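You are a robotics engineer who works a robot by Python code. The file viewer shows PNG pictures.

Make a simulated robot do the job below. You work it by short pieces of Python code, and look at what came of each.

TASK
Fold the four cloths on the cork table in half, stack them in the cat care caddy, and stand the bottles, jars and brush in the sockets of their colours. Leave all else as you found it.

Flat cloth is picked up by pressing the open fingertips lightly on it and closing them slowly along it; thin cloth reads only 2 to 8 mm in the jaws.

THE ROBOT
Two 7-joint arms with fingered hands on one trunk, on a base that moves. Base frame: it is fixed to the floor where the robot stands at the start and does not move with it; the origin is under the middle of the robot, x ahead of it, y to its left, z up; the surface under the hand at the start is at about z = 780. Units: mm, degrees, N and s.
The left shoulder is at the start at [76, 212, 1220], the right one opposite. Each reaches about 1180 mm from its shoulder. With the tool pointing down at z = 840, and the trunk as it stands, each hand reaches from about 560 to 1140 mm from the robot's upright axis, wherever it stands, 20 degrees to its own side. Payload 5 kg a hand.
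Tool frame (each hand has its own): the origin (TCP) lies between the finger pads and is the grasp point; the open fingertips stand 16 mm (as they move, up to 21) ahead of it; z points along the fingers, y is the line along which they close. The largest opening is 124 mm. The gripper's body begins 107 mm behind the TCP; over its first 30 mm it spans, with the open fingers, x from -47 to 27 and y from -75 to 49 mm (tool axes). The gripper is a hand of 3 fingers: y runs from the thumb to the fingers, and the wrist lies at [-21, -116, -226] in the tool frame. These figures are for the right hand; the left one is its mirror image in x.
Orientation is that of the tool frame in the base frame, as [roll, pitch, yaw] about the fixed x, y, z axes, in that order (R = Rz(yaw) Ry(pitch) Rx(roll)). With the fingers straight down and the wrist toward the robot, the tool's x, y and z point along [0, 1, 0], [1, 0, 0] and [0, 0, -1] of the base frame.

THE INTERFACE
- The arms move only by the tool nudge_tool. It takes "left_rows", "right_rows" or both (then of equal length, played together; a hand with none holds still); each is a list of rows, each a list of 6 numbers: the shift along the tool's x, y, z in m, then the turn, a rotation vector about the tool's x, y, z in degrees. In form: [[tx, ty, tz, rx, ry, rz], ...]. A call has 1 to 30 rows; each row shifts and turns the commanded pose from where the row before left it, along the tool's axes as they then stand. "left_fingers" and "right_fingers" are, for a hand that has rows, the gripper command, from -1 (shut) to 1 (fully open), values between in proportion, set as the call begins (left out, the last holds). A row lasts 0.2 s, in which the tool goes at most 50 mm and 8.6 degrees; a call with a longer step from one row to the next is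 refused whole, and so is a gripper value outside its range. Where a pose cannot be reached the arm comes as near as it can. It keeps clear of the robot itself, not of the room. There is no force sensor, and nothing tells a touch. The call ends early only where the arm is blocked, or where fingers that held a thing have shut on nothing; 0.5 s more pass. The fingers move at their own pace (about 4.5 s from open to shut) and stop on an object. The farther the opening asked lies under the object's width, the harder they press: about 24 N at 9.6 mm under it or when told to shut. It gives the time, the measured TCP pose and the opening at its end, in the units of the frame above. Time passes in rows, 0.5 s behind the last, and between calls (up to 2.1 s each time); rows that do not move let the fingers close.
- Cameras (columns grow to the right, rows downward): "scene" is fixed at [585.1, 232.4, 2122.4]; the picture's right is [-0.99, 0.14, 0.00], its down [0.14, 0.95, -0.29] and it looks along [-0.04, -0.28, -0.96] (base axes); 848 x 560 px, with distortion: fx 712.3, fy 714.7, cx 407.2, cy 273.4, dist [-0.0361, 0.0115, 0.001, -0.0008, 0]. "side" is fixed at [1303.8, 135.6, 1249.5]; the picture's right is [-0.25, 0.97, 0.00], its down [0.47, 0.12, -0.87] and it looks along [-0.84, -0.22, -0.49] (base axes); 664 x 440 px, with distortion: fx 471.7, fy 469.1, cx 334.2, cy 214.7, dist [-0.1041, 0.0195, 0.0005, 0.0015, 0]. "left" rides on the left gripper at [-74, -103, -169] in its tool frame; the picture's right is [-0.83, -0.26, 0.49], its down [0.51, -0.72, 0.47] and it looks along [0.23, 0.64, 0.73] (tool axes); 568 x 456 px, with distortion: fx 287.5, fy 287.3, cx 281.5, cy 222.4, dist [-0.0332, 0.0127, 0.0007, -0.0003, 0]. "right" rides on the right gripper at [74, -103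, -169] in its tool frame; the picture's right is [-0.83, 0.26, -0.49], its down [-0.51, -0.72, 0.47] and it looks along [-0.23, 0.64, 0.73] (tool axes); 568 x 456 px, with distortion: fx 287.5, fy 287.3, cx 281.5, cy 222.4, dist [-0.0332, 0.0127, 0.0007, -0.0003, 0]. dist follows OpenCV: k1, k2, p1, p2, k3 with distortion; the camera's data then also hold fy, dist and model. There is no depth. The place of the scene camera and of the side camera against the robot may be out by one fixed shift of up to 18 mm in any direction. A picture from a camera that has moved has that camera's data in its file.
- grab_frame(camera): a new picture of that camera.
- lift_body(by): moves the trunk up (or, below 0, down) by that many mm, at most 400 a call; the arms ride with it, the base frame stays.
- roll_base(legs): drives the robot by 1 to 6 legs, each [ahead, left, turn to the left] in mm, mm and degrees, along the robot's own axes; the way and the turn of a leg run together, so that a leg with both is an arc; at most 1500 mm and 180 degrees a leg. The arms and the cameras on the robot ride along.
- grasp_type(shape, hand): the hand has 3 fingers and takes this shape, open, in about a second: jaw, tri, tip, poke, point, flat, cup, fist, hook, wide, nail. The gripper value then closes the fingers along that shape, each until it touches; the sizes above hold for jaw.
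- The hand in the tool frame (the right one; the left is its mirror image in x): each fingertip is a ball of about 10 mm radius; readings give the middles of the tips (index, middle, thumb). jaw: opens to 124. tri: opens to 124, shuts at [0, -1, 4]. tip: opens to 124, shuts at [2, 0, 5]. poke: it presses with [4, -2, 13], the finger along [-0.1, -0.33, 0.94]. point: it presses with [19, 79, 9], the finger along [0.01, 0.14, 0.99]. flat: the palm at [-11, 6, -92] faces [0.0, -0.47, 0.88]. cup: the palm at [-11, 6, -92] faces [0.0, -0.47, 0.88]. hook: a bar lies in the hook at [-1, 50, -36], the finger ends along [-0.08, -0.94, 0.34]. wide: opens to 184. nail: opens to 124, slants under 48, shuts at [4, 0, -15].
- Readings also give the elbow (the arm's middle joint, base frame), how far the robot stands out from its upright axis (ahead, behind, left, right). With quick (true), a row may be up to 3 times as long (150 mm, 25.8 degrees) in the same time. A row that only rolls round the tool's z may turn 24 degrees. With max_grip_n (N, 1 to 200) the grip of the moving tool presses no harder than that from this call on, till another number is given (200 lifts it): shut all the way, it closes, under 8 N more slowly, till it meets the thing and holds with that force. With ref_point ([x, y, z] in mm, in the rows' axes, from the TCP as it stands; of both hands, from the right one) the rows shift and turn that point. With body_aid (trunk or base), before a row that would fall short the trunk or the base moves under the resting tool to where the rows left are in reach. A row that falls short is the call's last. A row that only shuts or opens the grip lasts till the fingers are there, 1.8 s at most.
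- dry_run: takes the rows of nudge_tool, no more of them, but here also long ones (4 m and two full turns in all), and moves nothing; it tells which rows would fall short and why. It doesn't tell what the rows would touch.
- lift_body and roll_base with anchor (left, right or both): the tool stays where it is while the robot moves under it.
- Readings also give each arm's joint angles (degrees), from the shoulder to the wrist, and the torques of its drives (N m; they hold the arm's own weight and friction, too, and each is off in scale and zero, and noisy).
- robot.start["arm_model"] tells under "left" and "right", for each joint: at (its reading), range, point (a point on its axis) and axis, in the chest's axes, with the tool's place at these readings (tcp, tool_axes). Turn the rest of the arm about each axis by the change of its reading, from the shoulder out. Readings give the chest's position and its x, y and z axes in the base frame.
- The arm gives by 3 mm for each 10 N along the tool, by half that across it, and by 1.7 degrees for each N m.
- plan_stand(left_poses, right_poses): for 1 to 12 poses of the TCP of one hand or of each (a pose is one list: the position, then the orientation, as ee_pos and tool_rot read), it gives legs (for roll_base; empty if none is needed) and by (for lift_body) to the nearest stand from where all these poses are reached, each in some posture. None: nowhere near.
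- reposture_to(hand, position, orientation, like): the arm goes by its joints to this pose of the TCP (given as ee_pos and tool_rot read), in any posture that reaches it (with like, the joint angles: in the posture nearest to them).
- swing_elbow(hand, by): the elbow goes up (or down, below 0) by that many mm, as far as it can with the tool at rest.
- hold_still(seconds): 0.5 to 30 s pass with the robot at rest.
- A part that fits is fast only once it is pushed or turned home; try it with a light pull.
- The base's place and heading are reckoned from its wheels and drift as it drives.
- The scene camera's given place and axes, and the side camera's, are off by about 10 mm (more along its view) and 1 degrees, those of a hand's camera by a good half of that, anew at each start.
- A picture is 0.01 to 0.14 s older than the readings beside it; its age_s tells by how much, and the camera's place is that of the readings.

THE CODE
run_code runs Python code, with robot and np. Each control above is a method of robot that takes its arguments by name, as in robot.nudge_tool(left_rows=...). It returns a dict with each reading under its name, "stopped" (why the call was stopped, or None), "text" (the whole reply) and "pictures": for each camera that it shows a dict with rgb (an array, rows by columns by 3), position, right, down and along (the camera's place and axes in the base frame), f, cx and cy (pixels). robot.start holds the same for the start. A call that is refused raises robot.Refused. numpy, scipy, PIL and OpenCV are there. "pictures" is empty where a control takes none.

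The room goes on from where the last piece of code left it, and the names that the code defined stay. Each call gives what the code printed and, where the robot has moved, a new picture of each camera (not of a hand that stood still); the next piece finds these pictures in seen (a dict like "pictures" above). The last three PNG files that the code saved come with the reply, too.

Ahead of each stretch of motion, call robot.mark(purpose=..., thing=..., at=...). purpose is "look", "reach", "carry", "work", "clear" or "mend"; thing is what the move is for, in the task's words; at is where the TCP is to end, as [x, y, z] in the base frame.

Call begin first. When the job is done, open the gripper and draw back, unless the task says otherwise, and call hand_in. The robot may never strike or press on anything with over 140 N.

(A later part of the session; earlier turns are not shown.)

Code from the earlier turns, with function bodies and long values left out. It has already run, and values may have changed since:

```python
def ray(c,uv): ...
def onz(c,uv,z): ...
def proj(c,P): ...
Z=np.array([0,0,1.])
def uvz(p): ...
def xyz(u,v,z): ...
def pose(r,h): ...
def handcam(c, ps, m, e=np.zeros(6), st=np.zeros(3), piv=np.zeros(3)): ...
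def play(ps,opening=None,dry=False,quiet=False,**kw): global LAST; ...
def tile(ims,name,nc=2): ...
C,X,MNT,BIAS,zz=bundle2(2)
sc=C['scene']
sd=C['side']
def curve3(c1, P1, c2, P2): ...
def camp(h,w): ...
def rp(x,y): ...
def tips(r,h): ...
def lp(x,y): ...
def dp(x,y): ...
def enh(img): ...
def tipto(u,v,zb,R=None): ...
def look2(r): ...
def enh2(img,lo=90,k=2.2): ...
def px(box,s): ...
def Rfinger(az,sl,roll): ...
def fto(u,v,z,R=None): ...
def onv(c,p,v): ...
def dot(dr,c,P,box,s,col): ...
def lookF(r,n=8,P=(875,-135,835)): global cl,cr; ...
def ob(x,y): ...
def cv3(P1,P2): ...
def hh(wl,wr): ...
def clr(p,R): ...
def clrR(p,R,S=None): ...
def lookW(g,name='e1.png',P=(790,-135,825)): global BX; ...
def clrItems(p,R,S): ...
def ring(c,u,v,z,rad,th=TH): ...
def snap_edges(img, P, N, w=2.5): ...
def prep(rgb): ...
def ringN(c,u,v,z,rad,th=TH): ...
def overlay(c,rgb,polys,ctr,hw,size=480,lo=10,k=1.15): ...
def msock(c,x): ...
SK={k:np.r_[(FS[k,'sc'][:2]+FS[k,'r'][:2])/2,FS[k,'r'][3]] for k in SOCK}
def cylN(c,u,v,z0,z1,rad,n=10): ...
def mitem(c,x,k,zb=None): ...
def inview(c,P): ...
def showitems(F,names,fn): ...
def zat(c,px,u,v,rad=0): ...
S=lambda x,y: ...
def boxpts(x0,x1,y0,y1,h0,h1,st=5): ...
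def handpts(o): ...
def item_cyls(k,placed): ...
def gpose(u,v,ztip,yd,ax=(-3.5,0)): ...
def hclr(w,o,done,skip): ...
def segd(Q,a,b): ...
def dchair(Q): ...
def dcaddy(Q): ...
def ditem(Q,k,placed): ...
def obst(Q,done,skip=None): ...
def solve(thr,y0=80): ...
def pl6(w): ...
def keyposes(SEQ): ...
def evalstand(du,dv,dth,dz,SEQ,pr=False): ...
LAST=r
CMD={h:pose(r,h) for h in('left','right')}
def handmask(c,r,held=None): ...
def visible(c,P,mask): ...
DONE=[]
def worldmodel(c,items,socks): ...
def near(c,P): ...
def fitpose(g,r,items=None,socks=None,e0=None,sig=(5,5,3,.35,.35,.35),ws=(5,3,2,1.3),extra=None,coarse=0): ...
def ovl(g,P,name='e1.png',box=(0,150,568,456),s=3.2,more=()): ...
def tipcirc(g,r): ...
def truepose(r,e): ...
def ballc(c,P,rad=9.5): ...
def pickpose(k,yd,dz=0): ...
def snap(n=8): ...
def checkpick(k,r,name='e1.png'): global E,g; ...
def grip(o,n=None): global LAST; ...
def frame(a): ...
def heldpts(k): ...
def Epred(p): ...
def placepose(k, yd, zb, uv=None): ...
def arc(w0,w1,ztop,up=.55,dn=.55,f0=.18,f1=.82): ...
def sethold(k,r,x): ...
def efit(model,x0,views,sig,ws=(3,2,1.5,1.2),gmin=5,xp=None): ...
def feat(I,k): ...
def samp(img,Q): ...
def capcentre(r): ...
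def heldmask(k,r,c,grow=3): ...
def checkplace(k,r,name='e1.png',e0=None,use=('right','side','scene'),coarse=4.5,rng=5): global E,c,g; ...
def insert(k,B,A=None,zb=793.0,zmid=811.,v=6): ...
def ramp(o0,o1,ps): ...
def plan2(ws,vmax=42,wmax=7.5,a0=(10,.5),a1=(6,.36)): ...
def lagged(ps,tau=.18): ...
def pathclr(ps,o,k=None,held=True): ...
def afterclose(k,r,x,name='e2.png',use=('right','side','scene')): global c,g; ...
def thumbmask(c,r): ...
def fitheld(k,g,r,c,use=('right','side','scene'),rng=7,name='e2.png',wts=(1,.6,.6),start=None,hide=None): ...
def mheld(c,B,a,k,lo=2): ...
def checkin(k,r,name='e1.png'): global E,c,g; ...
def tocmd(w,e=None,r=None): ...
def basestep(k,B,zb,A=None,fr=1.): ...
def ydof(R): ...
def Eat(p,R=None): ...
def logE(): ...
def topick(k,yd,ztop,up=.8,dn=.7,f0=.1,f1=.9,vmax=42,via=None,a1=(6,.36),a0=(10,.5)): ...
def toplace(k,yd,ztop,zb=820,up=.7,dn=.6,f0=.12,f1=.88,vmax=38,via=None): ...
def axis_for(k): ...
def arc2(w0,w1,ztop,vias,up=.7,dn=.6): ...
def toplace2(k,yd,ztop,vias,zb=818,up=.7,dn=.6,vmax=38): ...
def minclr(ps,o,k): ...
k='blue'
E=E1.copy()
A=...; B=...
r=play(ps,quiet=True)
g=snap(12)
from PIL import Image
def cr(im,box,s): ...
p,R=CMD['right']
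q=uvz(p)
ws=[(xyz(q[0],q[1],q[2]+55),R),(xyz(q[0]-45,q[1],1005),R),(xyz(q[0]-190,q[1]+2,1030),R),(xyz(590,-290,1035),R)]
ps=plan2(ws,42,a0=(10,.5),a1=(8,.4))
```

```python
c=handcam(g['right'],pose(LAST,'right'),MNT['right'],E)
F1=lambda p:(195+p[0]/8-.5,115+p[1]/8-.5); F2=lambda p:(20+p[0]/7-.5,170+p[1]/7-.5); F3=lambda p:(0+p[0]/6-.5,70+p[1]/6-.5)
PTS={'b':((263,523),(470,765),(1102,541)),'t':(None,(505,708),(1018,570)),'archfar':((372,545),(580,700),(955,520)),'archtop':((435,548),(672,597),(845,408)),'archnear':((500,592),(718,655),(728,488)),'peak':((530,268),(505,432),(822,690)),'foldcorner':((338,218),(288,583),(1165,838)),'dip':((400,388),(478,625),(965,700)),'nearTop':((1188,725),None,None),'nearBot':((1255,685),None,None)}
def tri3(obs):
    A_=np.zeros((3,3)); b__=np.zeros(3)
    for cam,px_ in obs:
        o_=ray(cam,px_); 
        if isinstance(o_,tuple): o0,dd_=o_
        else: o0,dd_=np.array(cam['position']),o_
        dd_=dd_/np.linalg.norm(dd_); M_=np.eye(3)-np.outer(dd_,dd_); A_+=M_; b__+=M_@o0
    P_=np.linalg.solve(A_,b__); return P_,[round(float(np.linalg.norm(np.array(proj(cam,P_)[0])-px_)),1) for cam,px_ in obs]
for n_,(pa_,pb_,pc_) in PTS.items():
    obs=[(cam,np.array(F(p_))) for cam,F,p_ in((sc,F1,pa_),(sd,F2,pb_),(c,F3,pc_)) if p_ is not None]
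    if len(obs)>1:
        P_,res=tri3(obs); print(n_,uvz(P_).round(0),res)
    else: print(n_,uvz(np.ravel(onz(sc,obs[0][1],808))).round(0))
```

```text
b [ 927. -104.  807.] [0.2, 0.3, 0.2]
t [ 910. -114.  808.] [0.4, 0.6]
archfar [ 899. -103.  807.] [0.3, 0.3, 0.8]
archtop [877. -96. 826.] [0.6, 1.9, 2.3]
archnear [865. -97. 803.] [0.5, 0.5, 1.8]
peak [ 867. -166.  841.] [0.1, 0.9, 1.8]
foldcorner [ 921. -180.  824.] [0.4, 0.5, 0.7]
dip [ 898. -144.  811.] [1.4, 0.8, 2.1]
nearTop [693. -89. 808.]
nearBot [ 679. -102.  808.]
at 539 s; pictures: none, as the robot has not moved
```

```python
robot.mark(purpose='clear',thing='blue bottle',at=[float(a) for a in ps['right'][-1][0]])
grip(28)
both_={'right':ps['right'],'left':[CMD['left']]*len(ps['right'])}
r=play(both_,opening={'right':124,'left':124})
print(r['text'][:1500])
```

```text
t 540.2 None opening 29.3 [[9.4, 24.5, 4.4], [-15.1, 23.7, 5.4], [0.0, -25.9, 2.7]] dev [1.4 1.2 2.4]
t 543.6 stopped None base [-215.4, -210.3, 11.4] chest [-159.0, -200.2, 1235.0]
  left [ 300.7  242.4 1021.2] dev [-0.6 -0.3  0.2] [0. 0. 0.] open 0.0 q [122, 68, -91, 131, 60, -73, 65] elb [-196.  436. 1239.]
  right [ 590.7 -289.1 1036.2] dev [0.7 0.9 1.2] [ 0.1 -0.2  0.3] open 123.9 q [89, 82, -54, 122, 81, -60, 14] elb [ 327. -786. 1198.]
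t: 543.6
left_ee_pos: [358.4, 143.9, 1021.2]
left_tool_rot: [179.9, -0.1, 97.9]
left_opening: 0.0
left_shape: point
left_fingertips: [[-18.6, 77.1, 0.7], [14.1, -9.2, -70.3], [-23.1, 36.7, -33.5]]
left_joint angles: [122.0, 67.9, -91.1, 131.2, 59.5, -73.2, 64.6]
left_joint torques: [16.52, -7.16, 20.33, -3.65, -1.29, 0.56, 0.78]
left_elbow: [-59.9, 474.0, 1239.1]
right_ee_pos: [480.4, -449.2, 1036.2]
right_tool_rot: [178.3, 0.5, 126.9]
right_opening: 123.9
right_shape: jaw
right_fingertips: [[9.2, 70.8, 4.2], [-16.2, 71.8, 5.0], [-0.6, -72.2, 1.9]]
right_joint angles: [89.0, 82.3, -54.1, 121.6, 80.9, -60.1, 14.3]
right_joint torques: [18.65, 14.64, 16.24, 1.89, -0.05, 1.13, 0.17]
right_elbow: [82.8, -847.1, 1198.1]
left joints allow a turn about the tool's z of: [230.0, -110.0]
right joints allow a turn about the tool's z of: [150.0, -190.0]
trunk travel left (down, up): [-420.0, 144.0]
robot x, y, heading: [-215.4, -210.3, 11.4]
stands out: [730.0, 260.0, 720.0, 770.0]
chest position: [-159.0, -200.2, 1235.0]
chest axes: [[0.8634, 0.1743, -0.4735], [-0.1979, 0.9802, 0.0], [0.4641, 0.0937, 0.8808]]
at 544 s; pictures: scene, right, side
```

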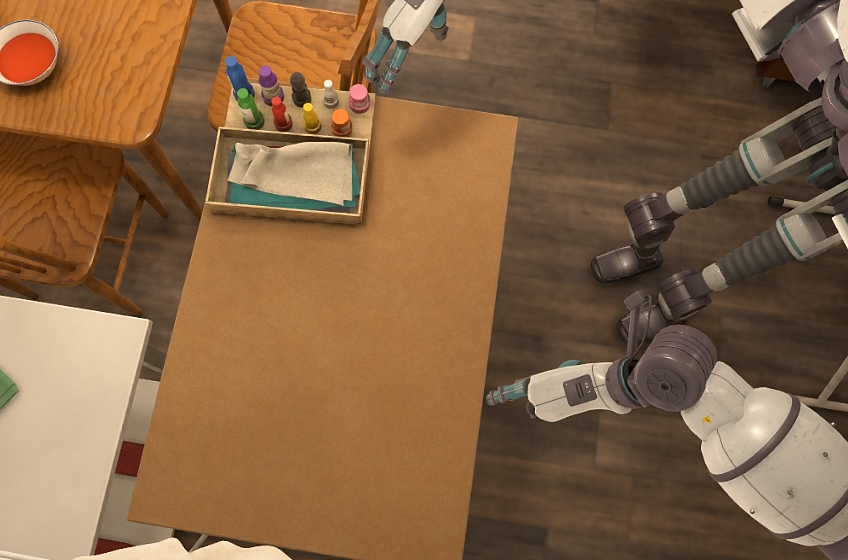

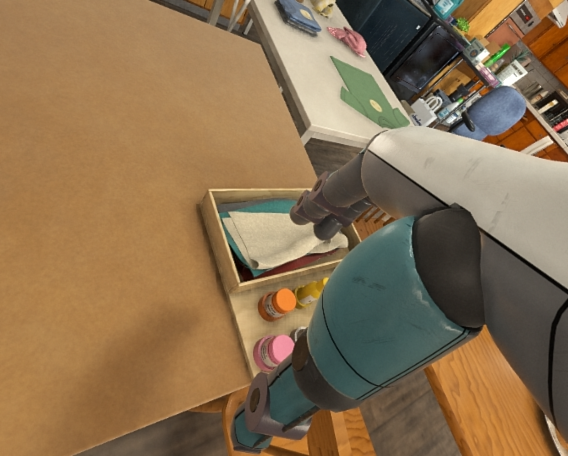

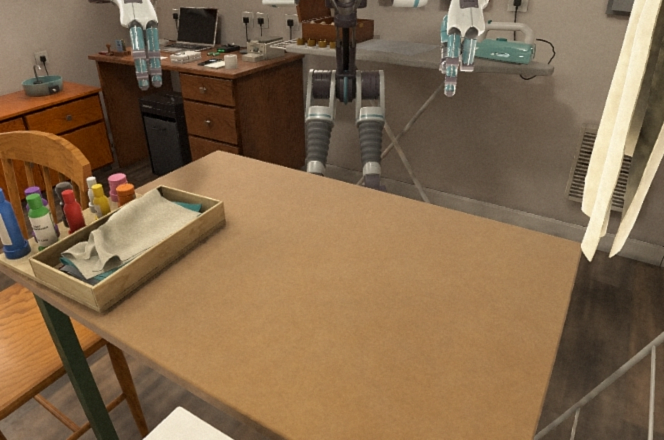

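```python
robot.mark(purpose='clear',thing='cloths',at=[358.4,143.9,1021.2])
r=robot.grasp_type(shape='jaw',hand='left'); LAST=r; print(r['stopped'],r['left_opening'],r['right_opening'],r['left_fingertips'])
g=snap(12)
def seated(cam):
    return [mheld(cam,xyz(*SK[k_][:2],792.8),Z,k_,lo=20)[0][48:80] if k_!='black' else mheld(cam,xyz(*SK[k_][:2],792.8),Z,k_,lo=20)[0][:28] for k_ in DONE]
try:
    tile([overlay(sc,g['scene']['rgb'],seated(sc),(298,100),85,900),overlay(sd,g['side']['rgb'],seated(sd),(72,215),72,900)],'f1.png',2)
except Exception as ex: print('ERR',ex)
s0=robot.start['pictures']
Image.fromarray(np.vstack([np.asarray(s0['scene']['rgb']),np.clip(g['scene']['rgb'],0,255)]).astype(np.uint8)).save('f2.png')
Image.fromarray(np.hstack([np.asarray(s0['side']['rgb']),np.clip(g['side']['rgb'],0,255)]).astype(np.uint8)).save('f3.png')
```

```text
None 115.1 123.9 [[-8.2, 71.0, 4.6], [16.2, 60.7, 4.6], [-2.0, -65.6, 5.2]]
at 545 s; pictures: scene, left, side, f1.png, f2.png, f3.png
```

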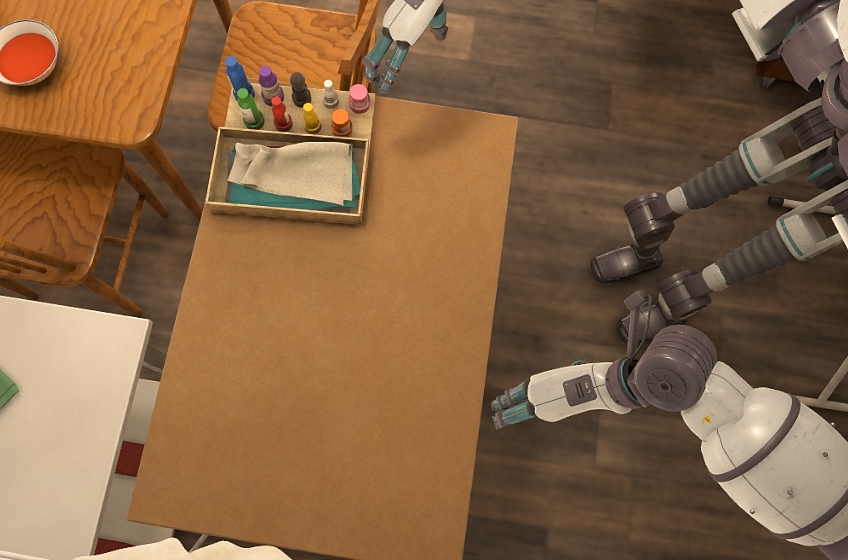

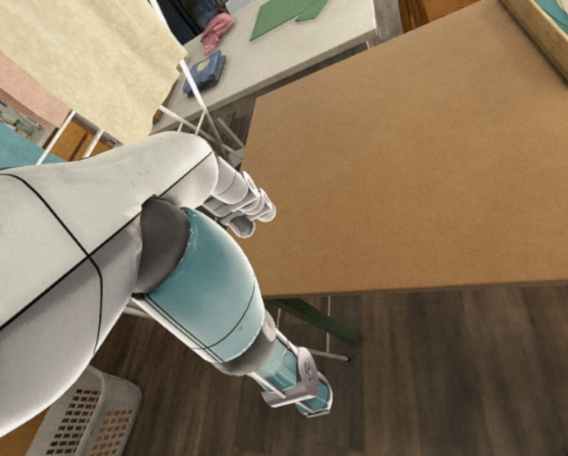

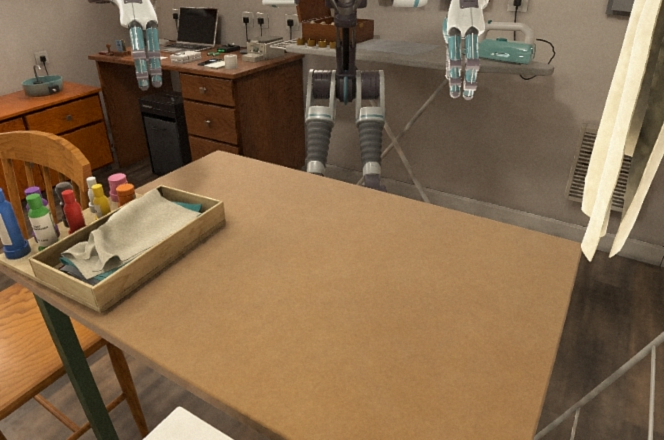

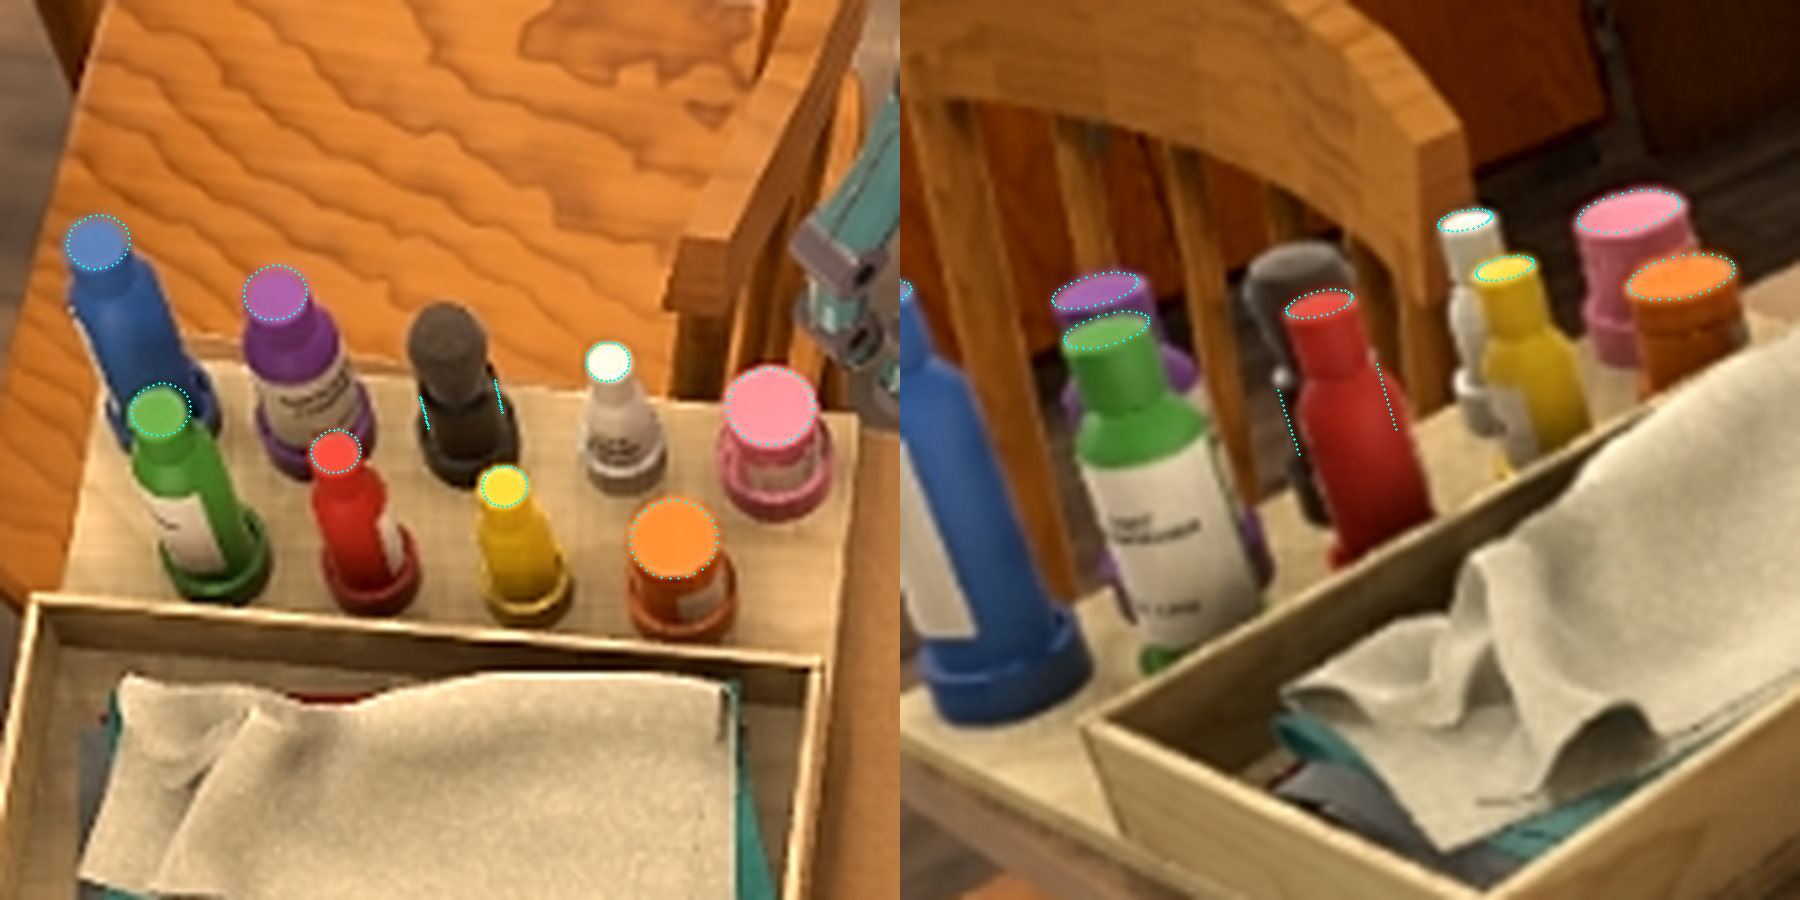

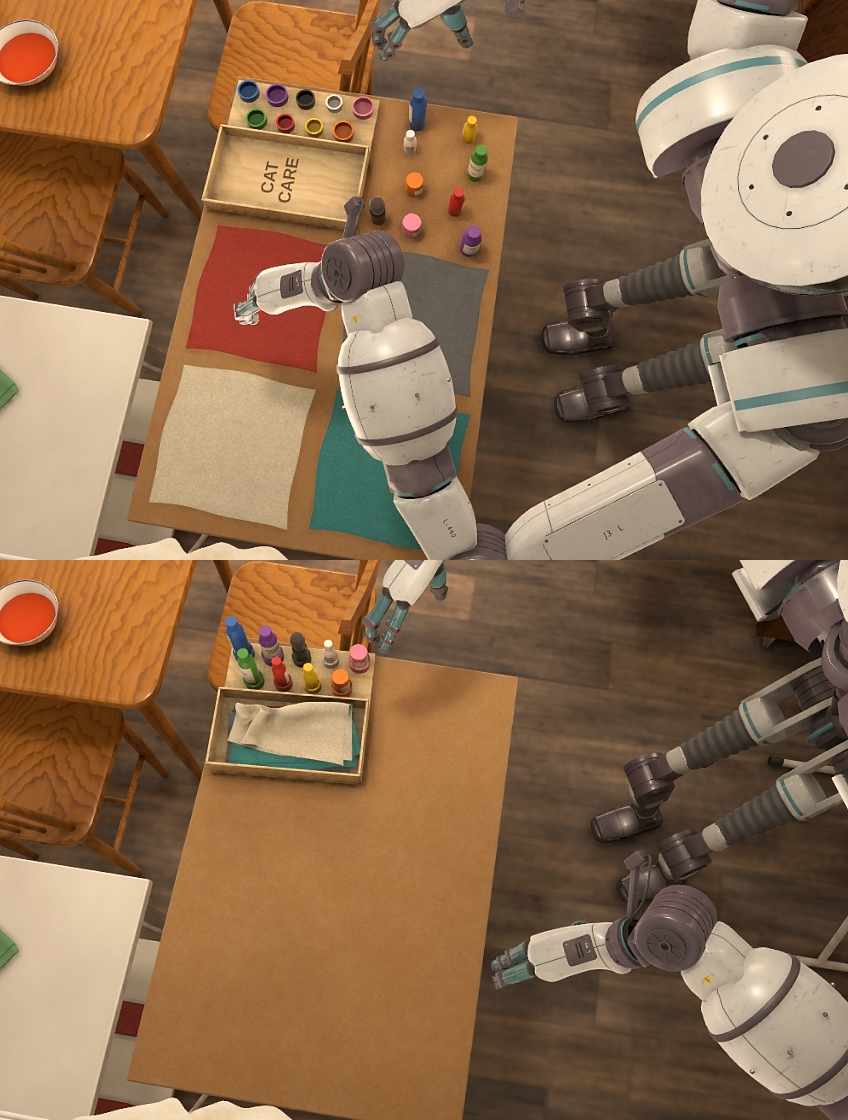

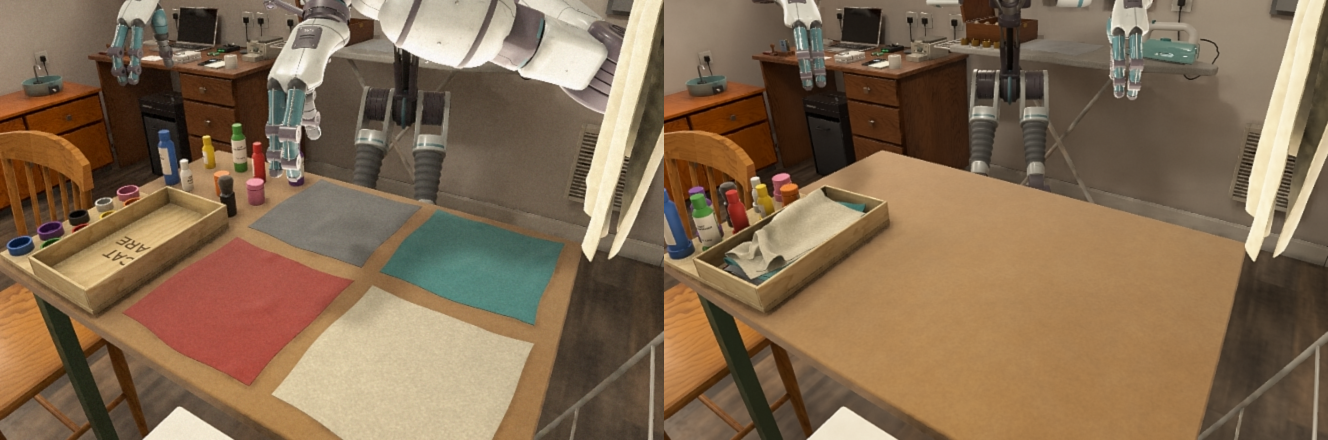

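Request:
hand_in()

```text
Handed in.
```

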